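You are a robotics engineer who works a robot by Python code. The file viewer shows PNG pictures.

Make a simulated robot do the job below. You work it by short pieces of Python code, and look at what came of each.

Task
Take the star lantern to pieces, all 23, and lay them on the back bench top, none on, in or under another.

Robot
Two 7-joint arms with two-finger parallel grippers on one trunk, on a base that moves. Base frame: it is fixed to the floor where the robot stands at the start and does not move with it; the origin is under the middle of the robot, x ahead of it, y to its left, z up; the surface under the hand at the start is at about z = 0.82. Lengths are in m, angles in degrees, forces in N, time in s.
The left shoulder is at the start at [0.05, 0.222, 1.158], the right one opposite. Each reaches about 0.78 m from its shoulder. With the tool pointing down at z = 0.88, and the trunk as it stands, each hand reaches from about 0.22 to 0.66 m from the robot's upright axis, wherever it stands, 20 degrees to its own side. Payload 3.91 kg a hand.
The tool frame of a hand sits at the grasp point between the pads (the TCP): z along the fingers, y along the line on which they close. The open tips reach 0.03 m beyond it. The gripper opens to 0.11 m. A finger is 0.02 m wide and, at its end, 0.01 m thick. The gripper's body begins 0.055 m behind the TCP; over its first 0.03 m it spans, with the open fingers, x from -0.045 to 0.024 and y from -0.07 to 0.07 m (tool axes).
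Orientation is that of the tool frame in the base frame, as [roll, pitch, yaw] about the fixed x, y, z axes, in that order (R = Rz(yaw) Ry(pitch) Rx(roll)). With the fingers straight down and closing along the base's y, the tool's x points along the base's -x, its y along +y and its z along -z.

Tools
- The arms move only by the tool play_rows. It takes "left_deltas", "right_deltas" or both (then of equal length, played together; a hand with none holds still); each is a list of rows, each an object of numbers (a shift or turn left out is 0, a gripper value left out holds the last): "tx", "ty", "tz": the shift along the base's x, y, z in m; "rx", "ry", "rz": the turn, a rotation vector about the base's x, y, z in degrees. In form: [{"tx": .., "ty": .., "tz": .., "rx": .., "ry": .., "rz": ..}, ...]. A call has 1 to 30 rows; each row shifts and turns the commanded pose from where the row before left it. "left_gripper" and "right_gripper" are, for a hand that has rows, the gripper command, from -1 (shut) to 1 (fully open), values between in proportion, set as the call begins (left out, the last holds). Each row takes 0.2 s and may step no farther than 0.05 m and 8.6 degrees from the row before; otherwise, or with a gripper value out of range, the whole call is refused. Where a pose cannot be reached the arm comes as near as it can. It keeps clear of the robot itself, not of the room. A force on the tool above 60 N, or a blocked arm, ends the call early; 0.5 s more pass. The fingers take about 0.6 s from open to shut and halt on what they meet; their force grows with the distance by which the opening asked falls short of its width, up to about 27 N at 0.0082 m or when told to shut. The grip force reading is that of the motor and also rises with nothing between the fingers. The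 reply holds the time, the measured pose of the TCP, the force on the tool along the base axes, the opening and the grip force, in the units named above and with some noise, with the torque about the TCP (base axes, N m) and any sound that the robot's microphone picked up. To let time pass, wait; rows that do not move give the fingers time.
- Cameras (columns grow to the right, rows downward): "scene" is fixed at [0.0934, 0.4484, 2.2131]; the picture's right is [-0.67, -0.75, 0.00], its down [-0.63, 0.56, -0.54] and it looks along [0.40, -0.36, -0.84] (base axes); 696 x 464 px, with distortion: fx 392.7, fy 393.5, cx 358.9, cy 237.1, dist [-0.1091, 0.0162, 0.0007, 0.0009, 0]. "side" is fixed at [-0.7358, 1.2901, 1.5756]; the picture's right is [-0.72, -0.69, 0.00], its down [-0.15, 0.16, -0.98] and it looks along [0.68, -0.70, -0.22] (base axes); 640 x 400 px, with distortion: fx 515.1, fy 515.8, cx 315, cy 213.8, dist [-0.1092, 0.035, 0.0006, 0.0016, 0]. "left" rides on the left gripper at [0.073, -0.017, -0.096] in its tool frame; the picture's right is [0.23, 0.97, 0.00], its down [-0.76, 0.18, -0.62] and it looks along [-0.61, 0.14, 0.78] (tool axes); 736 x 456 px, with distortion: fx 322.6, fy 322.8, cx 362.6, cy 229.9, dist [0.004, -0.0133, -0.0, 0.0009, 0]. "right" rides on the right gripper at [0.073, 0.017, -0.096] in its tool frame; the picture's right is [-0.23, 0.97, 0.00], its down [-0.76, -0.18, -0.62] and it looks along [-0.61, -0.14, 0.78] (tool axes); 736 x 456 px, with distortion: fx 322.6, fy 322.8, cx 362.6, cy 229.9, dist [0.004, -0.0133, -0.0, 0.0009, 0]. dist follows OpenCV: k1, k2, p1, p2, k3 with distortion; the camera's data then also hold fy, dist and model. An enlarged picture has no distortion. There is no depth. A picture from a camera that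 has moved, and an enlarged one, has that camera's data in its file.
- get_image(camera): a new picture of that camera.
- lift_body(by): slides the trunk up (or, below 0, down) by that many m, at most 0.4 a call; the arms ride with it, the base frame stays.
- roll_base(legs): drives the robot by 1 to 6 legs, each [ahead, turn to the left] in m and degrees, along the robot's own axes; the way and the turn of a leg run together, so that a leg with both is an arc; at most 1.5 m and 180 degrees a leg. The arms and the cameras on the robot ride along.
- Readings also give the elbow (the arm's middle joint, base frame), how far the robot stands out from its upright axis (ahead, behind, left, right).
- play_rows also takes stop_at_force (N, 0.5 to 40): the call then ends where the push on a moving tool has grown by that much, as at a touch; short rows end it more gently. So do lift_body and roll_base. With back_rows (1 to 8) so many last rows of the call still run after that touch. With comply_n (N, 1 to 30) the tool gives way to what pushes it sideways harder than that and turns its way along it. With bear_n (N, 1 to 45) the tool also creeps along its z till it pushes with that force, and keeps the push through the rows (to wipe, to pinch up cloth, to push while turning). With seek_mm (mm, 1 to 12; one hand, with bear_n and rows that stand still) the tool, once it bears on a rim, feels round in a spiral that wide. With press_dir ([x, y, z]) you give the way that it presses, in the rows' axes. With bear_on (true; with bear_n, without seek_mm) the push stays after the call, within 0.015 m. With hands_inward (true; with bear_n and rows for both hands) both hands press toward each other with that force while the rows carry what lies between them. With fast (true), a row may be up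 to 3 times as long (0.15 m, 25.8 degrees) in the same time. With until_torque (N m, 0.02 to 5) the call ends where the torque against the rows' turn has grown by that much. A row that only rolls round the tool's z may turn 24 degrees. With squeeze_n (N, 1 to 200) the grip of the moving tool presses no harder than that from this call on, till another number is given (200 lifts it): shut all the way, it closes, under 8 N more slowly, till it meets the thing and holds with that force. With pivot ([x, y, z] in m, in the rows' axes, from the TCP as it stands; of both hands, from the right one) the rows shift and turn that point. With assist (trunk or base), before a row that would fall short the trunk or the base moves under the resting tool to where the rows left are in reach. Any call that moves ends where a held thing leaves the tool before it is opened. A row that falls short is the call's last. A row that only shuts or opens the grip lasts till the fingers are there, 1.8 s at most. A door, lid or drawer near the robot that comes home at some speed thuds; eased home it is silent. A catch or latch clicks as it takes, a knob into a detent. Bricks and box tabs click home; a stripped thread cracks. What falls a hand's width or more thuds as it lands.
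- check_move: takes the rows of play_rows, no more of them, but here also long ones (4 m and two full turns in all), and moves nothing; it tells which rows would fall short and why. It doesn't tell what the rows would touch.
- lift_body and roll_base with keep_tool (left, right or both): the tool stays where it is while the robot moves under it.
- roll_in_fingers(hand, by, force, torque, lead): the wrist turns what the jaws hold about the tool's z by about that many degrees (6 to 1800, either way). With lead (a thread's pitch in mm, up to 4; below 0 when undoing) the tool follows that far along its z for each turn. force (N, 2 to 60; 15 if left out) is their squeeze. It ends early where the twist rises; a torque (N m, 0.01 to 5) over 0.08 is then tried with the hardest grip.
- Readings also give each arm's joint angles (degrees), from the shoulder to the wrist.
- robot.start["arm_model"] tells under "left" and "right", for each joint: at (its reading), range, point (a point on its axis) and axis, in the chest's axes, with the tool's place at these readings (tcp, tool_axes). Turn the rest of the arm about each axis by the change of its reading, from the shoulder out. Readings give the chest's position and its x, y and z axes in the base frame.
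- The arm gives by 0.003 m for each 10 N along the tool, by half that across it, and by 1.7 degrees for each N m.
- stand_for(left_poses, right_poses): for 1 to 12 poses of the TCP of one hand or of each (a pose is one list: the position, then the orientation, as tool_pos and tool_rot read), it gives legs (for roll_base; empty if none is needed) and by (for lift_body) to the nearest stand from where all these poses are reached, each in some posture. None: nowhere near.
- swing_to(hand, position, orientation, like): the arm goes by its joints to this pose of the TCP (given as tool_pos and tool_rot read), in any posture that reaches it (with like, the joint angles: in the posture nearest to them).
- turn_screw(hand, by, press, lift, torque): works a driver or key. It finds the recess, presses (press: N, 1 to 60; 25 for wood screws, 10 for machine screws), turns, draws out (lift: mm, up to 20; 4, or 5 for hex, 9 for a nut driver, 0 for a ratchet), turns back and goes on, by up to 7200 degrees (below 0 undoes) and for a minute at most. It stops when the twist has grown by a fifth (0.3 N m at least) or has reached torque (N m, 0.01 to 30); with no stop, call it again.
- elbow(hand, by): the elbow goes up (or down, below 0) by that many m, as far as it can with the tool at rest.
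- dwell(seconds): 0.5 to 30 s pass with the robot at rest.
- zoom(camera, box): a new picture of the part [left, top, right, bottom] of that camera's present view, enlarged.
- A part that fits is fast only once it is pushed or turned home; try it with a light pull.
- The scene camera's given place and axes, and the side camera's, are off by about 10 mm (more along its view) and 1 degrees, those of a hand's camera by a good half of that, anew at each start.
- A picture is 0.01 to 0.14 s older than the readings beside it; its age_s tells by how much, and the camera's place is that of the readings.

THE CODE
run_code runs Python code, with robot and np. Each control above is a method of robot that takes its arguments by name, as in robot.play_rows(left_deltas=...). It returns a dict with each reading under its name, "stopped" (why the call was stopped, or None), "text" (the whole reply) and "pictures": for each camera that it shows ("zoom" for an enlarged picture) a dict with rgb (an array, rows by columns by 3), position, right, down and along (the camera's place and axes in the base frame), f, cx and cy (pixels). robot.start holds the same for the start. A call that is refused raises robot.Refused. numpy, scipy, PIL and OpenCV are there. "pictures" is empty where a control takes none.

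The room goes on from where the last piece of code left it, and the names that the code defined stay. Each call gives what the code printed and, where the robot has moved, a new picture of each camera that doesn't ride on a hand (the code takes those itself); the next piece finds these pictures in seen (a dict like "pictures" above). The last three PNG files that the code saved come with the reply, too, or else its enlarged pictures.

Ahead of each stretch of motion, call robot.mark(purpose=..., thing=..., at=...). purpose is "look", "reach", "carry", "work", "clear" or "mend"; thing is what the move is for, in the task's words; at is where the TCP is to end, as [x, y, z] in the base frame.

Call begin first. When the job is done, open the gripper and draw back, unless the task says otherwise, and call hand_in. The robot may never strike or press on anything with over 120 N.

Request:
begin()

```text
The code runs in /workdir/runs/start0.
clock: 0.0
left_tool_pos: [0.4269, 0.0602, 1.0949]
left_tool_rot: [-180.0, 0.0, 179.9]
left_force: [0.3, -0.4, -0.1]
left_moment: [0.0, 0.02, 0.03]
left_grip_width: 0.11
left_gripper_force: 0.0
left_joint angles: [89.2, 19.7, -64.5, 93.9, 91.0, -115.2, 74.2]
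left_elbow: [0.3354, 0.3075, 1.1611]
right_tool_pos: [0.3759, -0.2752, 1.1754]
right_tool_rot: [180.0, -0.1, 180.0]
right_force: [-0.3, -1.0, 0.4]
right_moment: [0.03, 0.0, 0.0]
right_grip_width: 0.1103
right_gripper_force: 0.0
right_joint angles: [-18.9, 132.8, 37.5, 104.7, -48.4, 89.8, -144.1]
right_elbow: [0.1326, -0.431, 1.354]
trunk travel left (down, up): [-0.4, 0.082]
robot x, y, heading: [-0.0043, 0.0038, 0.2]
stands out: [0.472, 0.293, 0.373, 0.507]
chest position: [0.0002, 0.0004, 1.1584]
chest axes: [[1.0, 0.0, 0.0], [0.0, 1.0, 0.0], [0.0, 0.0, 1.0]]
at 0 s; pictures: scene, side
```

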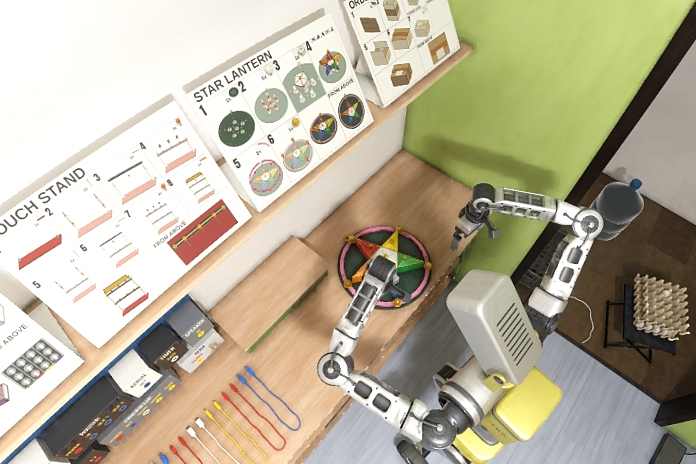

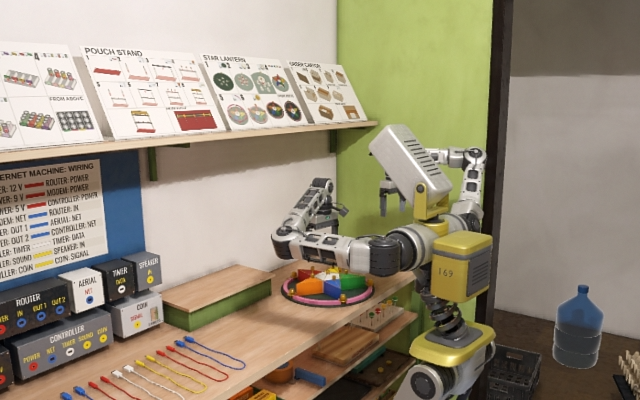

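```python
from PIL import Image
import cv2
def save(p,name): Image.fromarray(p['rgb'] if isinstance(p,dict) else p).save(name)
z=robot.zoom(camera='scene',box=[180,0,390,220]); save(z['pictures']['zoom'],'a.png')
z=robot.zoom(camera='scene',box=[320,205,450,325]); save(z['pictures']['zoom'],'b.png')
z=robot.zoom(camera='side',box=[265,250,395,325]); save(z['pictures']['zoom'],'c.png')
print(z['pictures']['zoom'].keys(), z['pictures']['zoom']['rgb'].shape)
print(robot.start.keys())
```

```text
dict_keys(['position', 'right', 'down', 'along', 'f', 'cx', 'cy', 'age_s', 'rgb']) (397, 640, 3)
dict_keys(['stopped', 'text', 'clock', 'left_tool_pos', 'left_tool_rot', 'left_force', 'left_moment', 'left_grip_width', 'left_gripper_force', 'left_joint angles', 'left_elbow', 'right_tool_pos', 'right_tool_rot', 'right_force', 'right_moment', 'right_grip_width', 'right_gripper_force', 'right_joint angles', 'right_elbow', 'trunk travel left (down, up)', 'robot x, y, heading', 'stands out', 'chest position', 'chest axes', 'pictures', 'arm_model'])
at 0 s; pictures: a.png, b.png, c.png
```

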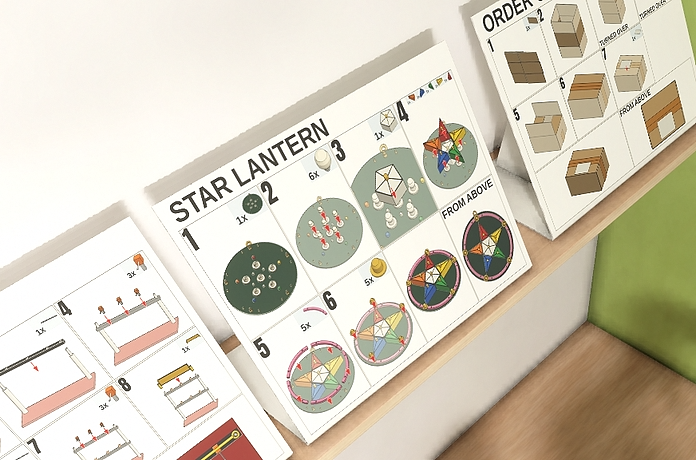

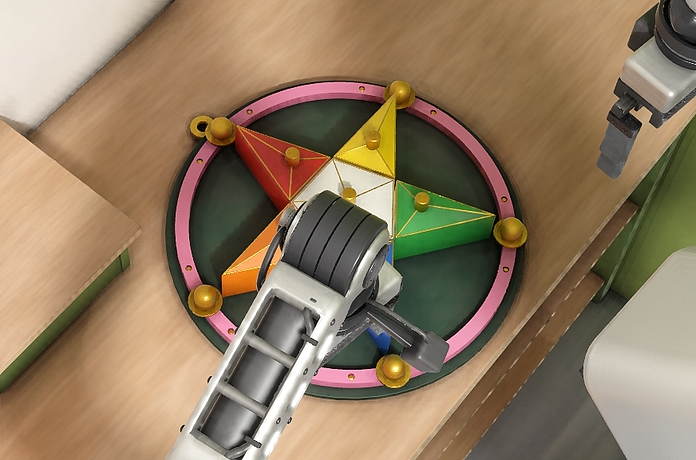

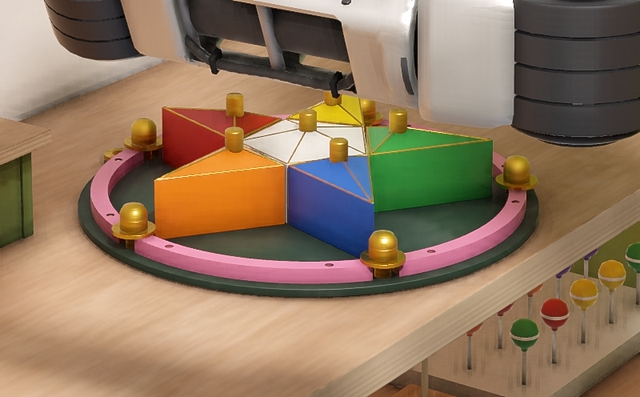

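```python
def zoomsave(cam,box,name,scale=1):
    z=robot.zoom(camera=cam,box=box)['pictures']['zoom']
    im=Image.fromarray(z['rgb'])
    if scale!=1: im=im.resize((int(im.width*scale),int(im.height*scale)),Image.LANCZOS)
    im.save(name); return z
zoomsave('scene',[195,70,295,150],'a.png',1.5)
zoomsave('scene',[270,25,365,115],'b.png',1.5)
zoomsave('scene',[230,105,340,205],'c.png',1.5)
```

```text
at 0 s; pictures: a.png, b.png, c.png
```

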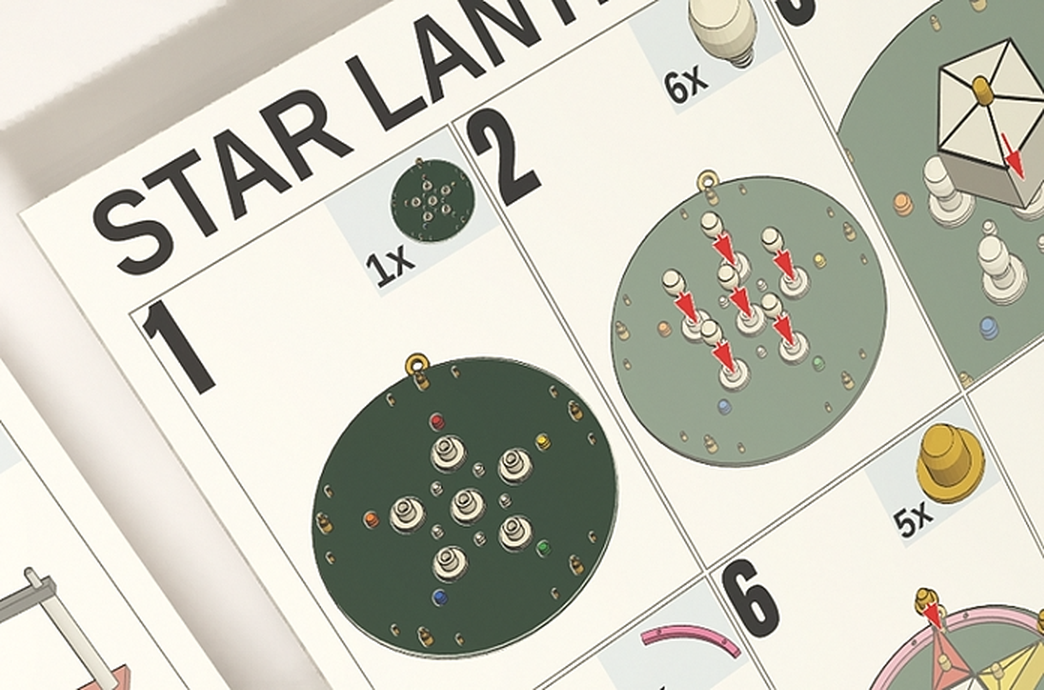

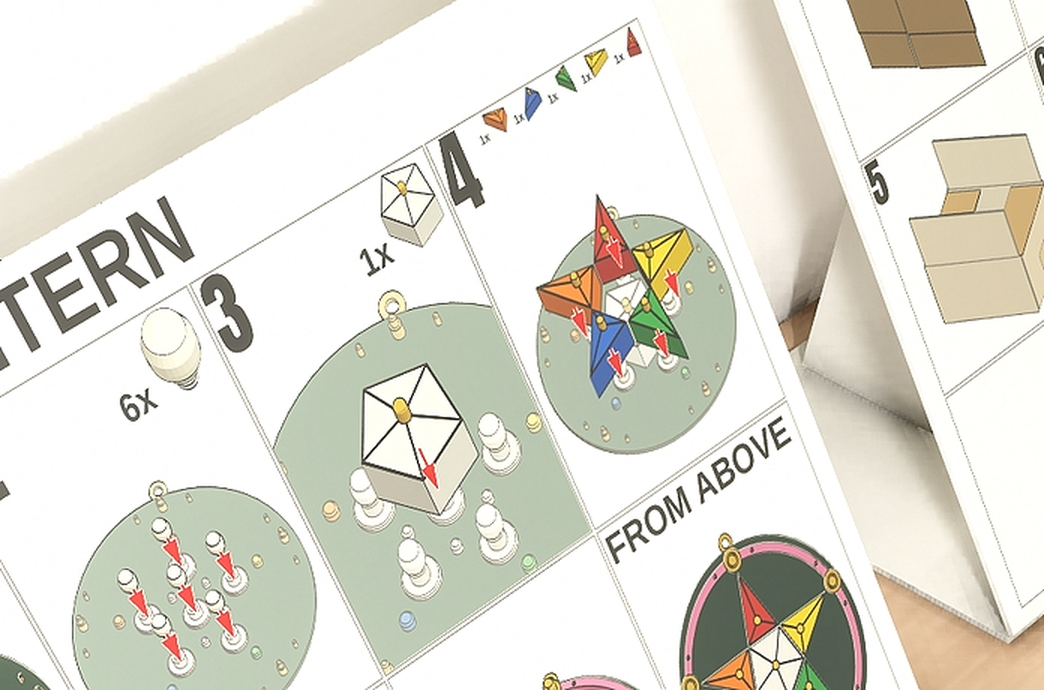

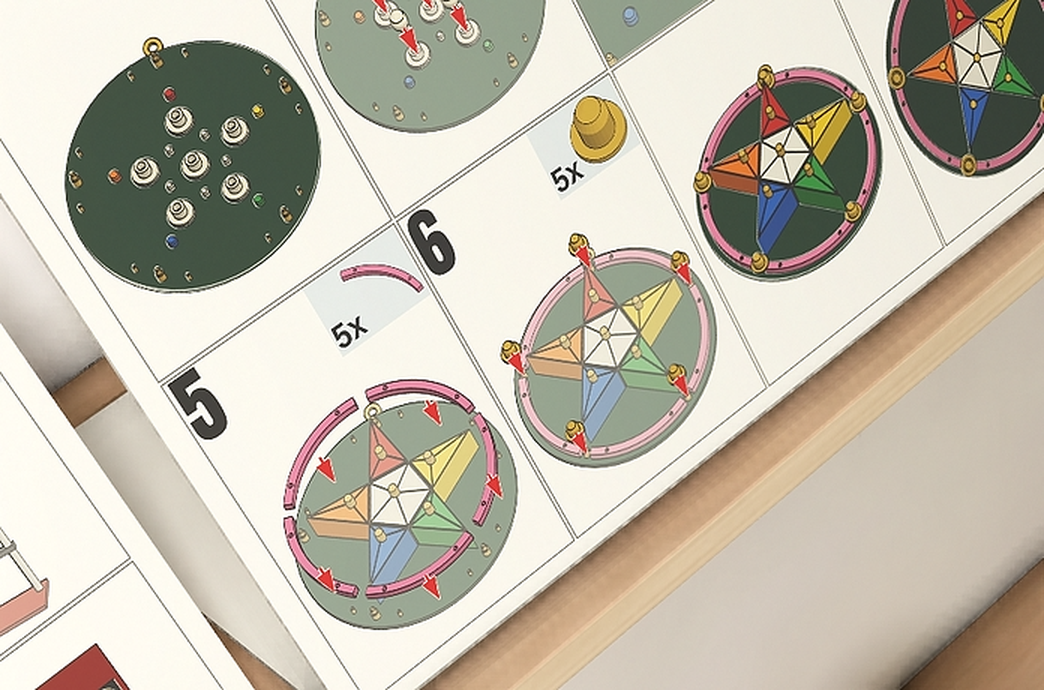

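```python
L0=robot.get_image(camera='left')['pictures']['left']; save(L0,'a.png')
R0=robot.get_image(camera='right')['pictures']['right']; save(R0,'b.png')
zoomsave('side',[195,45,315,135],'c.png',1.5)
for p in (L0,R0): print({k:v for k,v in p.items() if k!='rgb'})
print({k:v for k,v in robot.start['pictures']['scene'].items() if k!='rgb'})
print(robot.start['arm_model'])
```

```text
{'position': array([0.3543, 0.0421, 1.191 ]), 'right': array([-2.275e-01,  9.738e-01,  1.000e-04]), 'down': array([0.7619, 0.1779, 0.6228]), 'along': array([ 0.6064,  0.1418, -0.7824]), 'f': 322.6, 'cx': 362.6, 'cy': 229.9, 'fy': 322.8, 'dist': array([ 0.004 , -0.0133, -0.    ,  0.0009,  0.    ]), 'model': 'radial', 'age_s': 0.051}
{'position': array([ 0.3027, -0.2586,  1.2693]), 'right': array([ 2.256e-01,  9.743e-01, -1.000e-04]), 'down': array([ 0.7618, -0.1763,  0.6233]), 'along': array([ 0.6072, -0.1407, -0.782 ]), 'f': 322.6, 'cx': 362.6, 'cy': 229.9, 'fy': 322.8, 'dist': array([ 0.004 , -0.0133, -0.    ,  0.0009,  0.    ]), 'model': 'radial', 'age_s': 0.023}
{'position': array([0.0934, 0.4484, 2.2131]), 'right': array([-0.6661, -0.7459,  0.    ]), 'down': array([-0.6285,  0.5612, -0.5385]), 'along': array([ 0.4017, -0.3587, -0.8426]), 'f': 392.7, 'cx': 358.9, 'cy': 237.1, 'fy': 393.5, 'dist': array([-0.1091,  0.0162,  0.0007,  0.0009,  0.    ]), 'model': 'radial', 'age_s': 0.05}
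{'left': {'at': [89.16, 19.71, -64.54, 93.85, 90.96, -115.17, 74.23], 'range': [[-66.0, 170.0], [-23.0, 147.0], [-147.0, 147.0], [2.0, 144.0], [-164.0, 164.0], [-115.0, 115.0], [-172.0, 172.0]], 'point': [[0.05, 0.1578, 0.0], [0.05, 0.2222, 0.0], [0.134, 0.2524, -0.0012], [0.3363, 0.3056, 0.0044], [0.3783, 0.231, 0.0439], [0.4267, 0.0605, 0.1272], [0.4266, 0.0604, 0.0722]], 'axis': [[0.0, -1.0, 0.0], [0.0147, 0.0, 0.9999], [-0.9413, -0.3373, 0.0138], [0.1317, -0.4047, -0.9049], [-0.2469, 0.8707, -0.4253], [-0.9621, -0.2726, 0.0004], [0.0003, 0.0002, 1.0]], 'slides': [False, False, False, False, False, False, False], 'tcp': [0.4266, 0.0604, -0.0628], 'tool_axes': [[-1.0, -0.0009, 0.0003], [-0.0009, 1.0, -0.0002], [-0.0003, -0.0002, -1.0]]}, 'right': {'at': [-18.85, 132.83, 37.45, 104.73, -48.38, 89.79, -144.09], 'range': [[-66.0, 170.0], [-23.0, 147.0], [-147.0, 147.0], [2.0, 144.0], [-164.0, 164.0], [-115.0, 115.0], [-172.0, 172.0]], 'point': [[0.05, -0.1578, 0.0], [0.05, -0.2222, 0.0], [0.0696, -0.2877, 0.0574], [0.1333, -0.4322, 0.1948], [0.2167, -0.3903, 0.2077], [0.3754, -0.2755, 0.2071], [0.3754, -0.2755, 0.1521]], 'axis': [[0.0, -1.0, 0.0], [-0.9463, 0.0, 0.3231], [0.2197, -0.7334, 0.6433], [-0.3873, 0.5397, 0.7475], [0.8101, 0.5862, -0.0035], [-0.5863, 0.8101, -0.0001], [0.0002, 0.0, -1.0]], 'slides': [False, False, False, False, False, False, False], 'tcp': [0.3754, -0.2755, 0.0171], 'tool_axes': [[-1.0, 0.0003, -0.0002], [0.0003, 1.0, 0.0], [0.0002, 0.0, -1.0]]}}
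at 0 s; pictures: a.png, b.png, c.png
```

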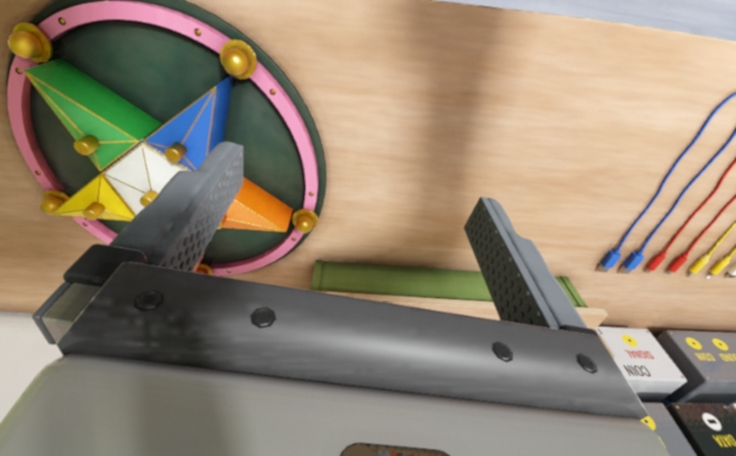

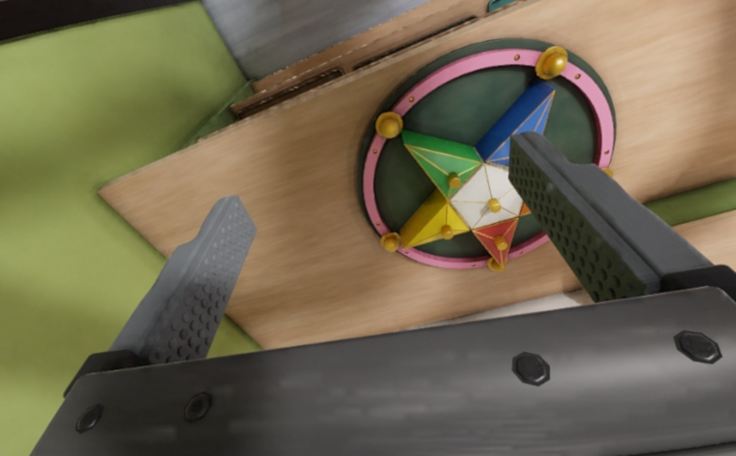

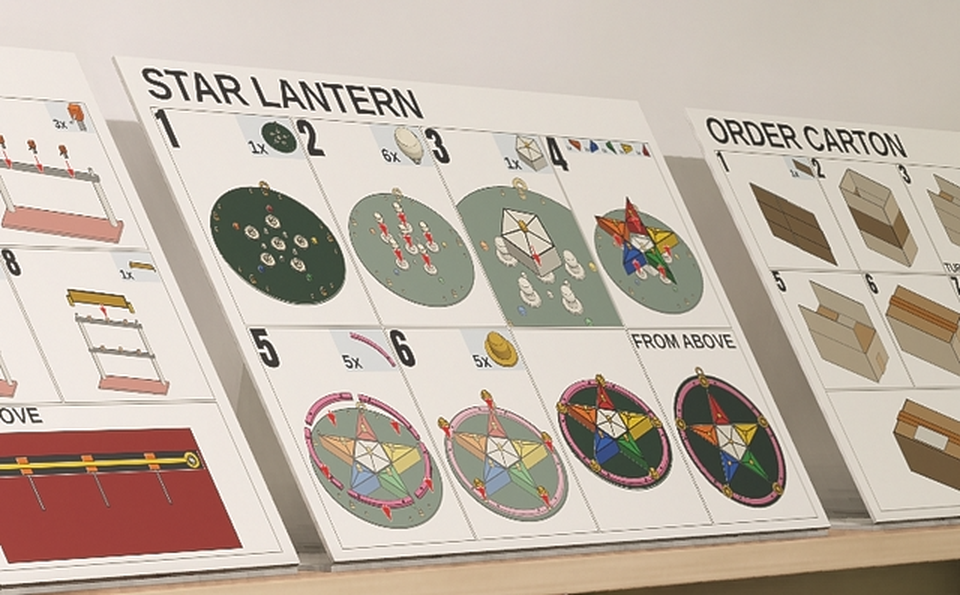

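```python
def Kd(p):
    K=np.array([[p['f'],0,p['cx']],[0,p.get('fy',p['f']),p['cy']],[0,0,1.]])
    d=np.array(p.get('dist',np.zeros(5)),float); return K,d
def Rc(p):
    R=np.array([p['right'],p['down'],p['along']],float)
    u,s,vt=np.linalg.svd(R); return u@vt
def proj(p,X):
    X=np.atleast_2d(np.array(X,float)); K,d=Kd(p)
    c=(X-p['position'])@Rc(p).T
    x=c[:,0]/c[:,2]; y=c[:,1]/c[:,2]; r2=x*x+y*y
    k=1+d[0]*r2+d[1]*r2**2+d[4]*r2**3
    xd=x*k+2*d[2]*x*y+d[3]*(r2+2*x*x); yd=y*k+d[2]*(r2+2*y*y)+2*d[3]*x*y
    uv=np.stack([K[0,0]*xd+K[0,2],K[1,1]*yd+K[1,2]],1)
    uv[(c[:,2]<=0)|(r2>3.0)]=-1e4
    return uv
def ray(p,uv):
    K,d=Kd(p)
    n=cv2.undistortPointsIter(np.array(uv,float).reshape(-1,1,2),K,d,None,None,(3,50,1e-9)).reshape(-1,2)
    v=np.c_[n,np.ones(len(n))]@Rc(p)
    return v/np.linalg.norm(v,axis=1,keepdims=True)
def onz(p,uv,z):
    v=ray(p,uv); t=(z-p['position'][2])/v[:,2]
    return p['position']+v*t[:,None]
def tri(obs):
    A=np.zeros((3,3));b=np.zeros(3)
    for p,uv in obs:
        v=ray(p,uv)[0]; M=np.eye(3)-np.outer(v,v); A+=M; b+=M@p['position']
    X=np.linalg.solve(A,b)
    return X,[np.round(proj(p,X)[0]-uv,1) for p,uv in obs]
def ortho(p,z,x0,x1,y0,y1,res=0.001,grid=0.1,name=None):
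    # up = +x, left = +y
    xs=np.arange(x1,x0,-res); ys=np.arange(y1,y0,-res)
    Y,X=np.meshgrid(ys,xs)
    uv=proj(p,np.c_[X.ravel(),Y.ravel(),np.full(X.size,z)]).astype(np.float32)
    im=cv2.remap(p['rgb'],uv[:,0].reshape(X.shape),uv[:,1].reshape(X.shape),cv2.INTER_CUBIC)
    im=np.ascontiguousarray(im)
    if grid:
        for gx in np.arange(np.ceil(x0/grid)*grid,x1,grid):
            r=int(round((x1-gx)/res)); ov=im.copy(); cv2.line(ov,(0,r),(im.shape[1],r),(0,255,255),1); im=cv2.addWeighted(ov,.45,im,.55,0); cv2.putText(im,'%.2f'%gx,(2,r-2),0,0.4,(255,0,0),1)
        for gy in np.arange(np.ceil(y0/grid)*grid,y1,grid):
            c=int(round((y1-gy)/res)); ov=im.copy(); cv2.line(ov,(c,0),(c,im.shape[0]),(0,255,255),1); im=cv2.addWeighted(ov,.45,im,.55,0); cv2.putText(im,'%.2f'%gy,(c+2,12),0,0.4,(255,0,0),1)
    if name: save(im,name)
    return im
S0=robot.start['pictures']['scene']; D0=robot.start['pictures']['side']
Sz=robot.zoom(camera='scene',box=[170,130,500,440])['pictures']['zoom']
ortho(Sz,0.82,0.1,1.0,-0.75,0.75,0.00125,name='a.png')
ortho(R0,0.82,0.1,1.0,-0.75,0.75,0.00125,name='b.png')
ortho(L0,0.82,0.1,1.0,-0.75,0.75,0.00125,name='c.png')
```

```text
at 0 s; pictures: a.png, b.png, c.png
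```

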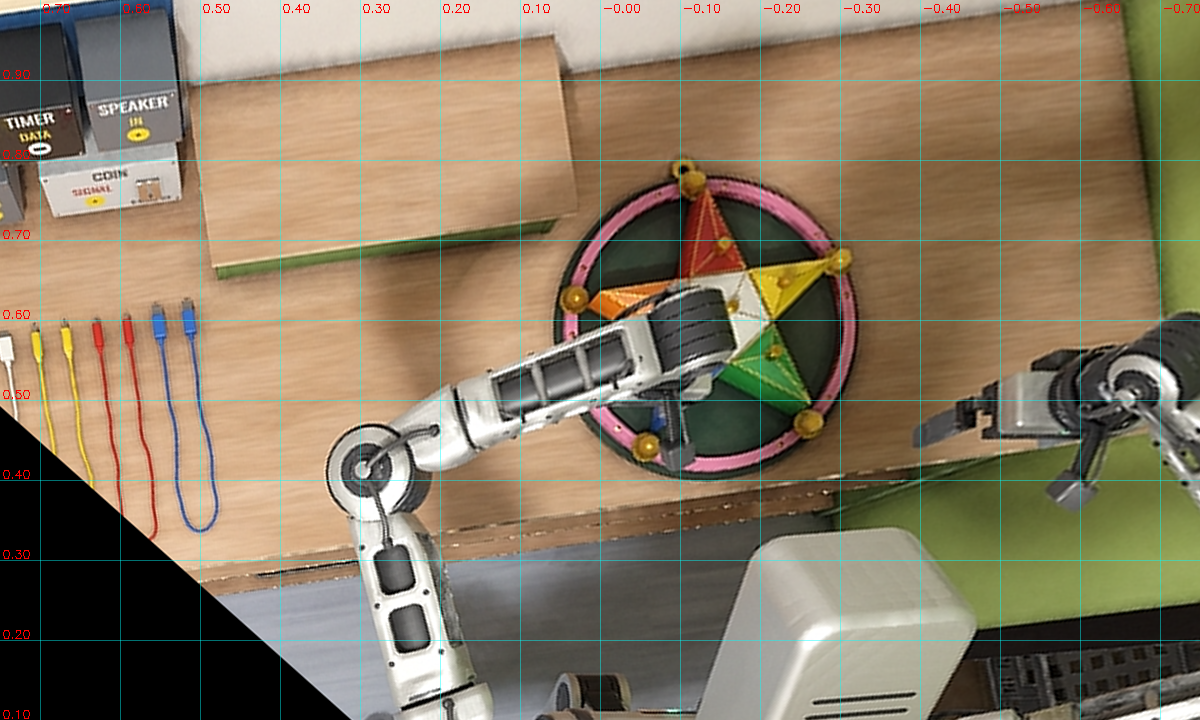

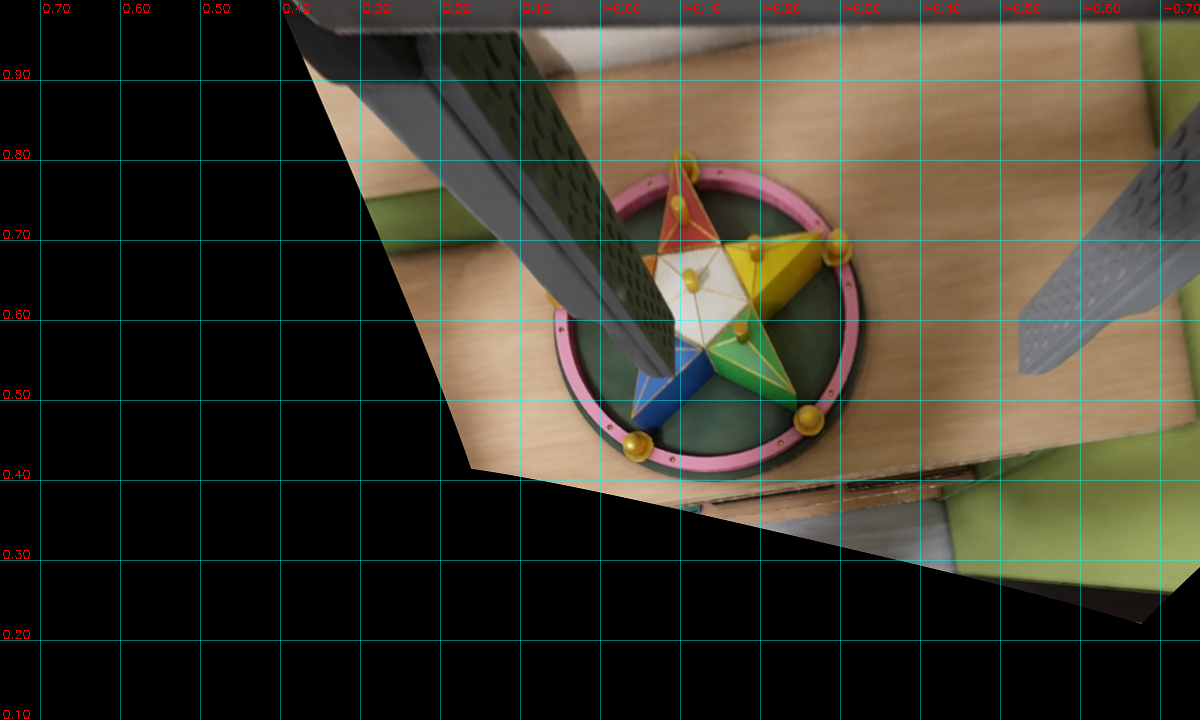

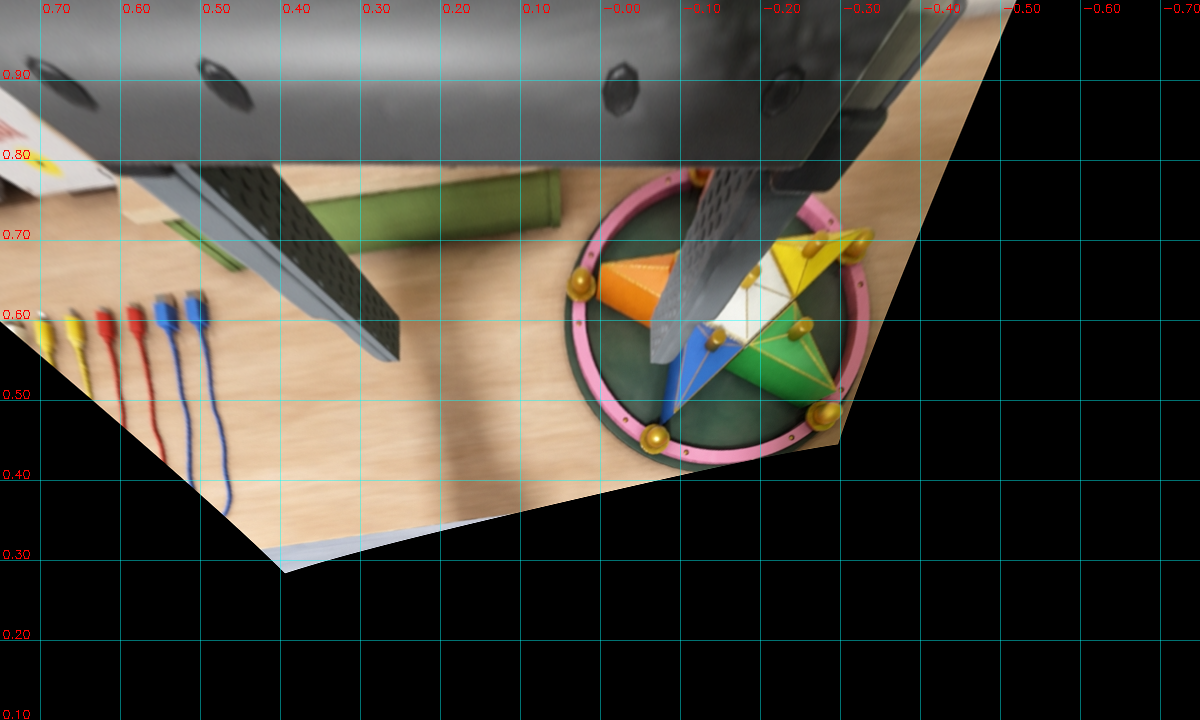

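```python
Rz0=zoomsave('right',[350,25,630,285],'a.png',1.5)
Lz0=zoomsave('left',[0,0,330,290],'b.png',1.5)
Dz1=zoomsave('side',[278,262,338,310],'c.png',1.5)
for p in (Rz0,Lz0,Dz1): print({k:v for k,v in p.items() if k!='rgb'},p['rgb'].shape)
```

```text
{'position': array([ 0.3027, -0.2586,  1.2693]), 'right': array([ 2.256e-01,  9.743e-01, -1.000e-04]), 'down': array([ 0.7618, -0.1763,  0.6233]), 'along': array([ 0.6072, -0.1407, -0.782 ]), 'f': 559.0, 'cx': 145.0, 'cy': 358.5, 'age_s': 0.023} (454, 736, 3)
{'position': array([0.3543, 0.0421, 1.191 ]), 'right': array([-2.275e-01,  9.738e-01,  1.000e-04]), 'down': array([0.7619, 0.1779, 0.6228]), 'along': array([ 0.6064,  0.1418, -0.7824]), 'f': 485.7, 'cx': 594.9, 'cy': 362.0, 'age_s': 0.051} (454, 736, 3)
{'position': array([-0.7358,  1.2901,  1.5756]), 'right': array([-0.7215, -0.6925,  0.    ]), 'down': array([-0.151 ,  0.1573, -0.9759]), 'along': array([ 0.6758, -0.7041, -0.218 ]), 'f': 4227.4, 'cx': 378.1, 'cy': -395.4, 'age_s': 0.047} (397, 640, 3)
at 0 s; pictures: a.png, b.png, c.png
```

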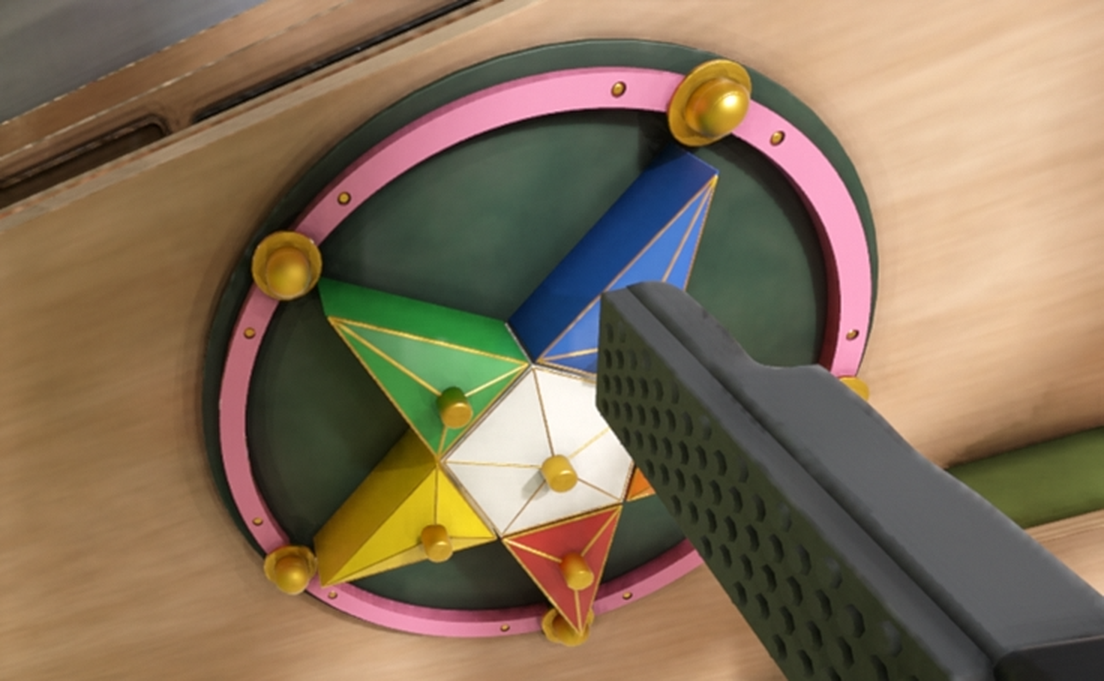

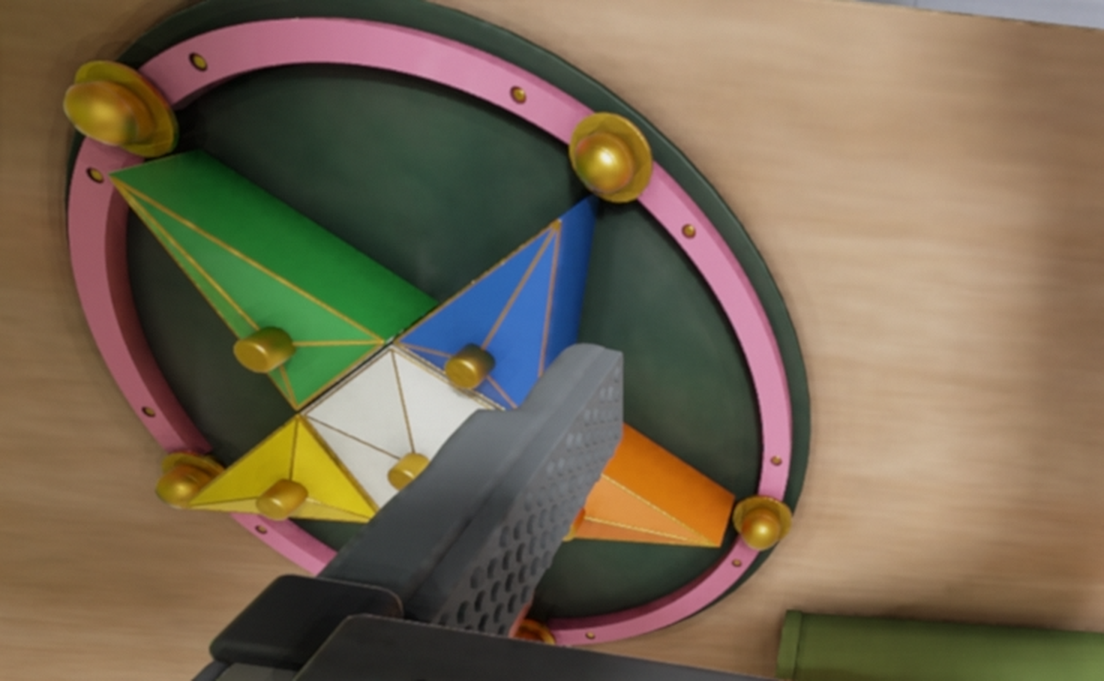

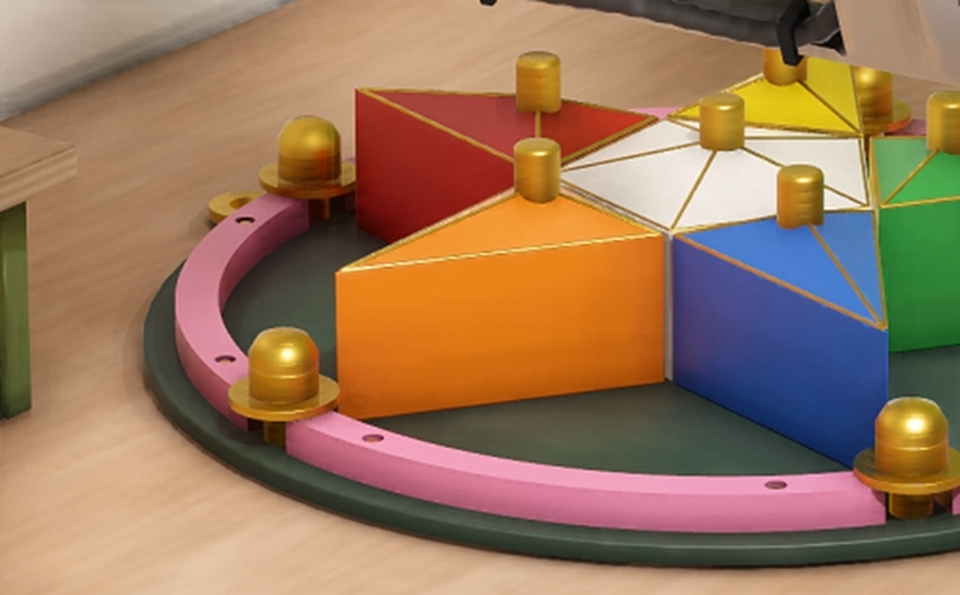

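```python
Dz2=zoomsave('side',[320,262,380,310],'a.png',1.5)
Sz1=zoomsave('scene',[330,220,440,315],'b.png',1.5)
```

```text
at 0 s; pictures: a.png, b.png
```

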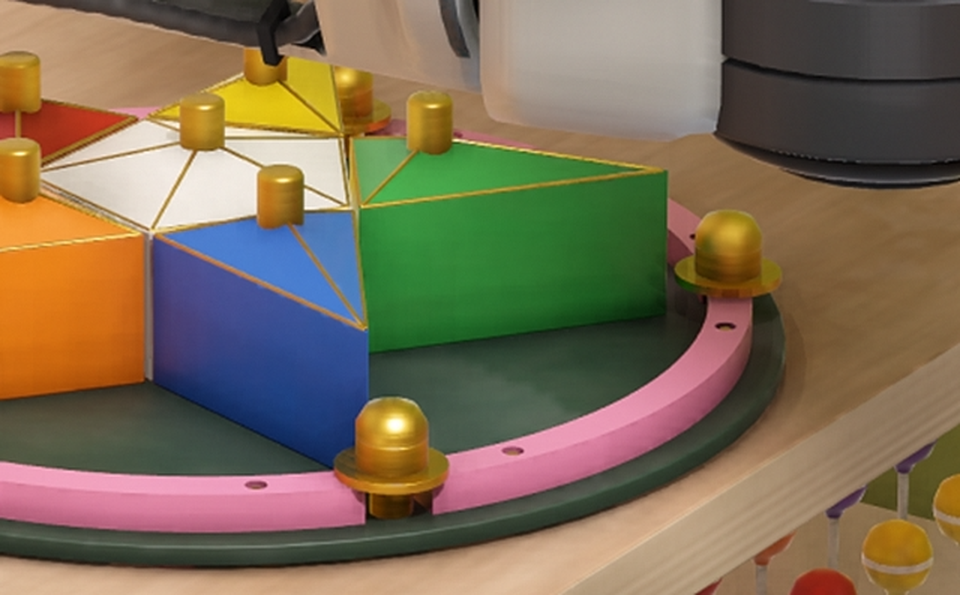

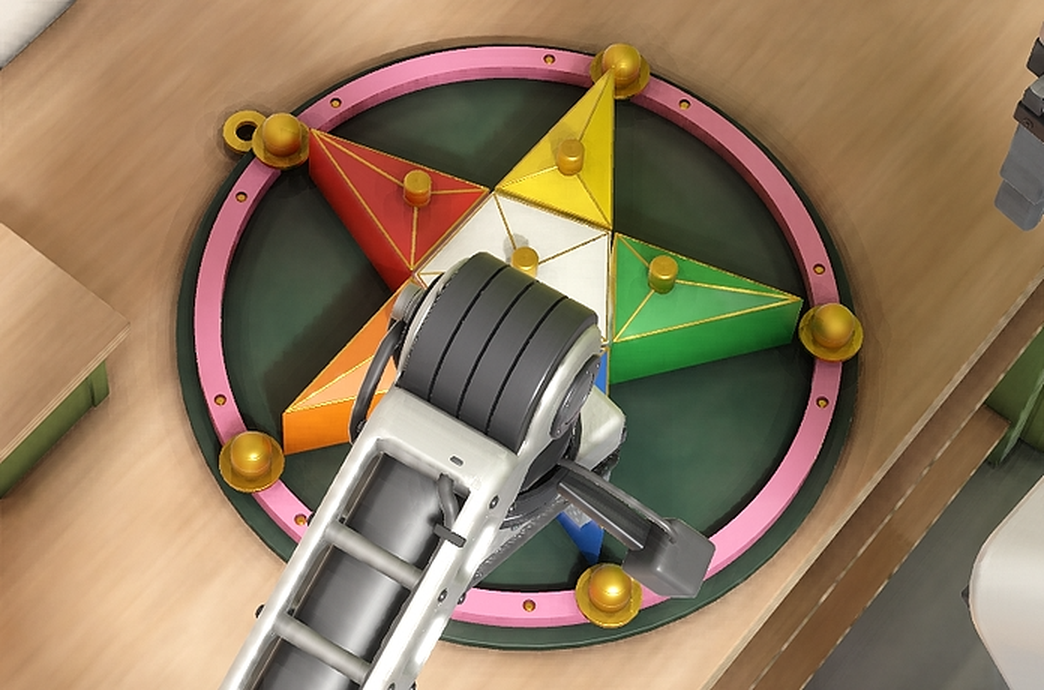

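```python
from scipy.spatial.transform import Rotation as Rot
from scipy.optimize import least_squares
def us(u,v,s=1.5): return np.array([(u+.5)/s-.5,(v+.5)/s-.5])
OBS=[]
def addobs(cam,p,d,s=1.5,sig=1.0):
    for k,uv in d.items(): OBS.append((cam,p,k,us(*uv,s),sig))
addobs('scene',Sz1,{('pin',0,1):(241,197),('pin',0,-1):(335,103),('pin',1,1):(549,59),('pin',1,-1):(684,104),('pin',2,1):(819,269),('pin',2,-1):(822,402),('pin',3,-1):(529,605),('pin',4,1):(301,520),('pin',4,-1):(220,400),
 ('knob',0):(417,181),('knob',1):(570,150),('knob',2):(663,266),('ck',):(525,256),('tip',0):(311,129),('tip',1):(613,68),('tip',2):(802,299),('tip',4):(284,413)})
addobs('right',Rz0,{('pin',3,1):(618,89),('pin',3,-1):(778,138),('pin',4,1):(852,334),('pin',2,-1):(344,198),('pin',2,1):(249,333),('pin',1,-1):(258,521),('pin',1,1):(333,594),('pin',0,-1):(504,628),('pin',0,1):(627,595),
 ('knob',2):(456,415),('ck',):(561,477),('knob',1):(437,549),('knob',0):(579,577),('tip',3):(718,174),('tip',2):(328,318),('tip',1):(322,587),('tip',0):(580,634)})
addobs('left',Lz0,{('pin',2,1):(95,175),('pin',2,-1):(198,62),('pin',3,1):(518,95),('pin',3,-1):(689,231),('pin',4,1):(776,460),('pin',4,-1):(737,563),('pin',0,1):(590,636),('pin',1,1):(261,529),('pin',1,-1):(149,411),
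 ('knob',2):(254,355),('knob',3):(464,373),('knob',1):(274,504),('tip',2):(110,175),('tip',3):(560,220),('tip',4):(721,546),('tip',1):(186,507)})
addobs('side',Dz1,{('pin',0,1):(244,220),('pin',4,-1):(225,359),('pin',4,1):(372,438),('pin',3,-1):(776,485),('knob',0):(538,57),('knob',4):(537,144),('ck',):(722,98),('knob',3):(800,170),('tip',0):(357,89),('tip',4):(337,272),('tip',3):(887,329),('tipb',4):(338,420),('cap',0):(309,117),('cap',4):(284,329),('cap',3):(911,399)})
addobs('side',Dz2,{('pin',3,1):(513,451),('pin',2,-1):(725,326),('knob',2):(430,96),('tip',2):(667,170),('tipb',2):(665,316),('cap',2):(728,212)})
PN=dict(cx=0.6,cy=-0.13,th=8.,ra=0.175,de=10.,za=0.84,rt=0.15,zt=0.88,zb=0.828,rk=0.075,zk=0.91,zck=0.91,zc=0.87)
def pol(P,r,a,z): return np.array([P['cx']+r*np.cos(np.radians(a)),P['cy']+r*np.sin(np.radians(a)),z])
def feat(P,k):
    if k[0]=='ck': return pol(P,0,0,P['zck'])
    if k[0]=='free': return np.array([P[k[1]+c] for c in 'xyz'])
    a=P['th']-72*k[1]
    if k[0]=='pin': return pol(P,P['ra'],a+k[2]*P['de'],P['za'])
    if k[0]=='knob': return pol(P,P['rk'],a,P['zk'])
    if k[0]=='tip': return pol(P,P['rt'],a,P['zt'])
    if k[0]=='tipb': return pol(P,P['rt'],a,P['zb'])
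    if k[0]=='cap': return pol(P,P['ra'],a,P['zc'])
CAMS=['scene','side','left','right']
CE={c:np.zeros(6) for c in CAMS}
def cor(cam,p,e=None):
    e=CE[cam] if e is None else e
    R=Rc(p); q=dict(p)
    q['position']=np.array(p['position'])+e[:3]@R
    R2=Rot.from_rotvec(e[3:]).as_matrix().T@R
    q['right'],q['down'],q['along']=R2
    return q
SIG={'scene':[.007,.007,.012,.012,.012,.012],'side':[.007,.007,.012,.012,.012,.012],'left':[.004,.004,.006,.007,.007,.007],'right':[.004,.004,.006,.007,.007,.007]}
EXTRA=[]
def fit(verbose=True):
    global PN,CE
    keys=list(PN)
    def un(x): return dict(zip(keys,x[:len(keys)])),{c:x[len(keys)+6*i:len(keys)+6*i+6] for i,c in enumerate(CAMS)}
    def res(x):
        P,E=un(x); r=[]; cache={}
        for cam,p,k,uv,sig in OBS:
            if id(p) not in cache: cache[id(p)]=cor(cam,p,E[cam])
            r+=list((proj(cache[id(p)],feat(P,k))[0]-uv)/sig)
        for c in CAMS: r+=list(E[c]/SIG[c])
        for f in EXTRA: r+=list(np.atleast_1d(f(P,E)))
        return np.array(r)
    x0=np.r_[[PN[k] for k in keys],np.concatenate([CE[c] for c in CAMS])]
    s=least_squares(res,x0,x_scale='jac',loss='soft_l1',f_scale=2)
    PN,CE=un(s.x); sd=np.sqrt(np.diag(np.linalg.pinv(s.jac.T@s.jac)))
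    if verbose:
        print({k:(round(float(PN[k]),4),round(float(sd[i]),4)) for i,k in enumerate(keys)})
        for c in CAMS: print(c,np.round(CE[c][:3]*1000,1),np.round(np.degrees(CE[c][3:]),2))
        r=s.fun[:2*len(OBS)].reshape(-1,2); print('rms',np.sqrt((r**2).mean()))
        for o,rr in zip(OBS,r):
            if np.abs(rr).max()>2.2: print(o[0],o[2],np.round(rr,1))
fit()
```

```text
{'cx': (0.5931, 0.0045), 'cy': (-0.1425, 0.0032), 'th': (8.1677, 0.1918), 'ra': (0.1715, 0.001), 'de': (14.0138, 0.0475), 'za': (0.8421, 0.0052), 'rt': (0.1505, 0.0009), 'zt': (0.88, 0.0051), 'zb': (0.8303, 0.0053), 'rk': (0.0739, 0.0005), 'zk': (0.9052, 0.005), 'zck': (0.9053, 0.005), 'zc': (0.8656, 0.0051)}
scene [ 0.7 -6.8  4.3] [ 0.21  0.16 -0.13]
side [ 0.7  5.6 -1.9] [ 0.05 -0.45  0.33]
left [ 1.8  1.1 -9.8] [ 0.15  0.04 -0.26]
right [-0.  -0.8  6.2] [-0.39 -0.22  0.45]
rms 0.7253540429346471
right ('ck',) [1.3 2.7]
left ('knob', 1) [-0.7  2.8]
left ('tip', 1) [-2.5 -0.4]
at 0 s; pictures: none, as the robot has not moved
```

```python
Sb=zoomsave('scene',[370,260,600,463],'a.png',1.5)
Db=zoomsave('side',[330,250,560,399],'b.png',1.5)
def P6(p,yaw=180,roll=180,pitch=0): return [float(x) for x in p]+[roll,pitch,yaw]
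for k in range(5):
    c=feat(PN,('cap',k)); c[2]=0.88
    print(k,np.round(c,3))
    print(' R',robot.stand_for(right_poses=[P6(c)])['text'])
    print(' L',robot.stand_for(left_poses=[P6(c)])['text'])
```

```text
0 [ 0.763 -0.118  0.88 ]
 R legs: [[0.075, 0.0], [0.0, 60.0]]
by: -0.1
 L legs: [[0.0, -63.4], [0.1677, 0.0], [0.0, 3.4]]
by: -0.1
1 [ 0.669 -0.296  0.88 ]
 R legs: [[0.075, 0.0], [0.0, 30.0]]
by: 0.0
 L legs: [[0.0, -68.2], [0.4039, 0.0], [0.0, 53.2]]
by: 0.0
2 [ 0.47  -0.262  0.88 ]
 R legs: []
by: 0.0
 L legs: [[0.0, -71.6], [0.2372, 0.0], [0.0, 71.6]]
by: 0.0
3 [ 0.441 -0.062  0.88 ]
 R legs: []
by: 0.0
 L legs: [[0.0, -90.0], [0.075, 0.0], [0.0, 90.0]]
by: 0.0
4 [0.622 0.026 0.88 ]
 R legs: [[0.0, 45.0], [0.1061, 0.0], [0.0, -30.0]]
by: -0.1
 L legs: [[0.0, -45.0], [0.1061, 0.0], [0.0, 30.0]]
by: 0.0
at 0 s; pictures: scene, side, a.png, b.png
```

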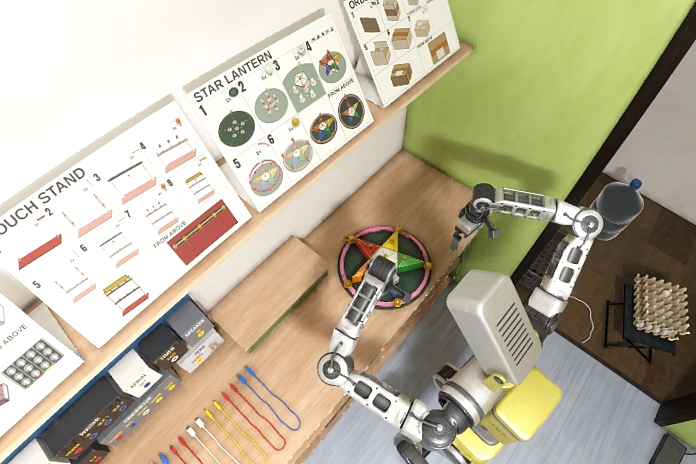

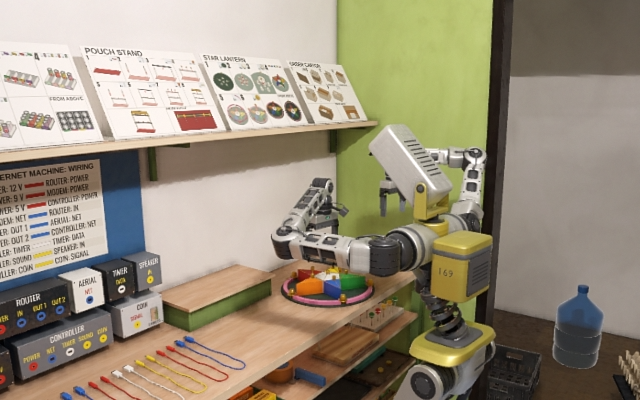

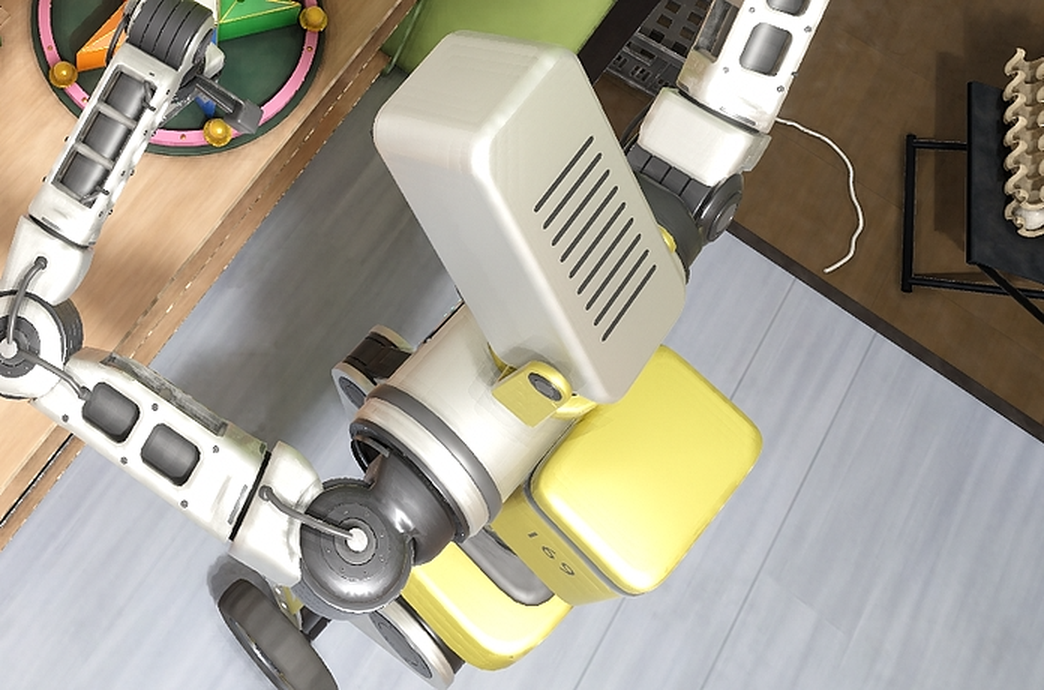

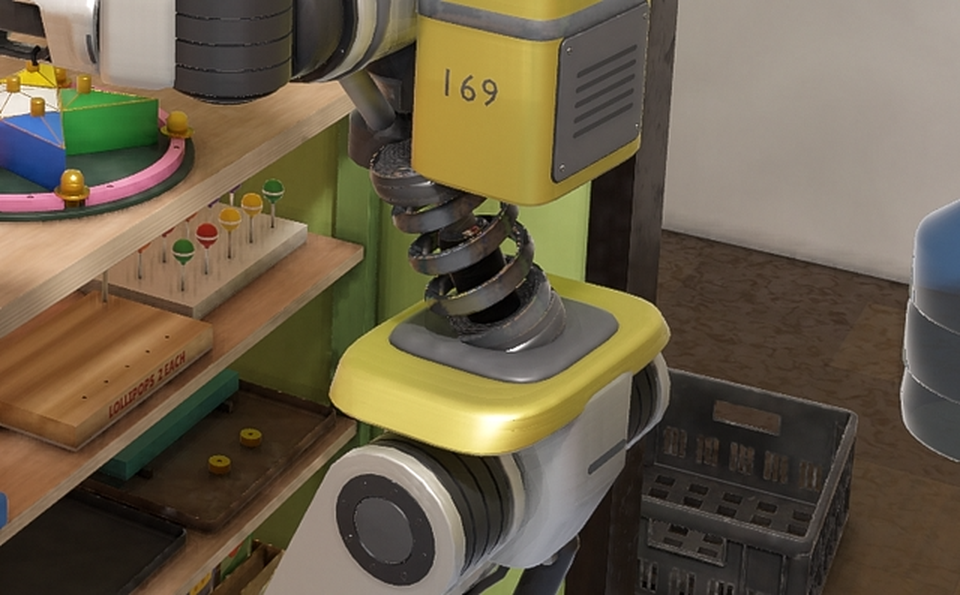

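```python
Sbc=cor('scene',Sb)
for nm,uv in dict(kneeL=(335,372),kneeR=(378,326),kneeR2=(410,345),wheel_front=(222,590),wheel_c=(275,640),hip=(415,640),hipfront=(385,600)).items():
    print(nm,[np.round(onz(Sbc,us(*uv),z)[0],3).tolist() for z in (0.1,0.3,0.45,0.6,0.75)])
Dbc=cor('side',Db)
print(tri([(Sbc,us(412,640)),(Dbc,us(385,515))]))
Sf=robot.zoom(camera='scene',box=[340,330,480,463])['pictures']['zoom']; save(cv2.resize(Sf['rgb'],None,fx=1.5,fy=1.5),'a.png')
Df=zoomsave('side',[380,330,500,399],'b.png',1.5)
# bench outline
Szc=cor('scene',S0)
for uv in [(404,150),(474,189),(455,262),(347,403),(296,460),(292,235),(328,272),(246,351),(208,312)]:
    print(uv,np.round(onz(Szc,uv,0.82)[0],3))
```

```text
kneeL [[0.192, -0.18, 0.1], [0.184, -0.121, 0.3], [0.177, -0.077, 0.45], [0.17, -0.033, 0.6], [0.164, 0.011, 0.75]]
kneeR [[0.195, -0.291, 0.1], [0.186, -0.221, 0.3], [0.179, -0.169, 0.45], [0.172, -0.117, 0.6], [0.165, -0.065, 0.75]]
kneeR2 [[0.138, -0.307, 0.1], [0.134, -0.236, 0.3], [0.131, -0.183, 0.45], [0.129, -0.13, 0.6], [0.126, -0.077, 0.75]]
wheel_front [[0.09, 0.187, 0.1], [0.091, 0.211, 0.3], [0.092, 0.229, 0.45], [0.092, 0.247, 0.6], [0.093, 0.265, 0.75]]
wheel_c [[-0.009, 0.174, 0.1], [0.001, 0.2, 0.3], [0.009, 0.219, 0.45], [0.016, 0.238, 0.6], [0.024, 0.257, 0.75]]
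hip [[-0.149, 0.018, 0.1], [-0.125, 0.058, 0.3], [-0.108, 0.088, 0.45], [-0.09, 0.119, 0.6], [-0.072, 0.149, 0.75]]
hipfront [[-0.084, 0.012, 0.1], [-0.067, 0.052, 0.3], [-0.054, 0.083, 0.45], [-0.041, 0.114, 0.6], [-0.028, 0.144, 0.75]]
(array([-0.06058061,  0.16464709,  0.80400674]), [array([-3.1, -0.6]), array([ 4.2, -0.6])])
(404, 150) [ 1.    -0.668  0.82 ]
(474, 189) [ 0.609 -0.735  0.82 ]
(455, 262) [ 0.415 -0.372  0.82 ]
(347, 403) [0.297 0.313 0.82 ]
(296, 460) [0.271 0.551 0.82 ]
(292, 235) [0.962 0.046 0.82 ]
(328, 272) [0.724 0.044 0.82 ]
(246, 351) [0.672 0.471 0.82 ]
(208, 312) [0.895 0.499 0.82 ]
at 0 s; pictures: a.png, b.png
```

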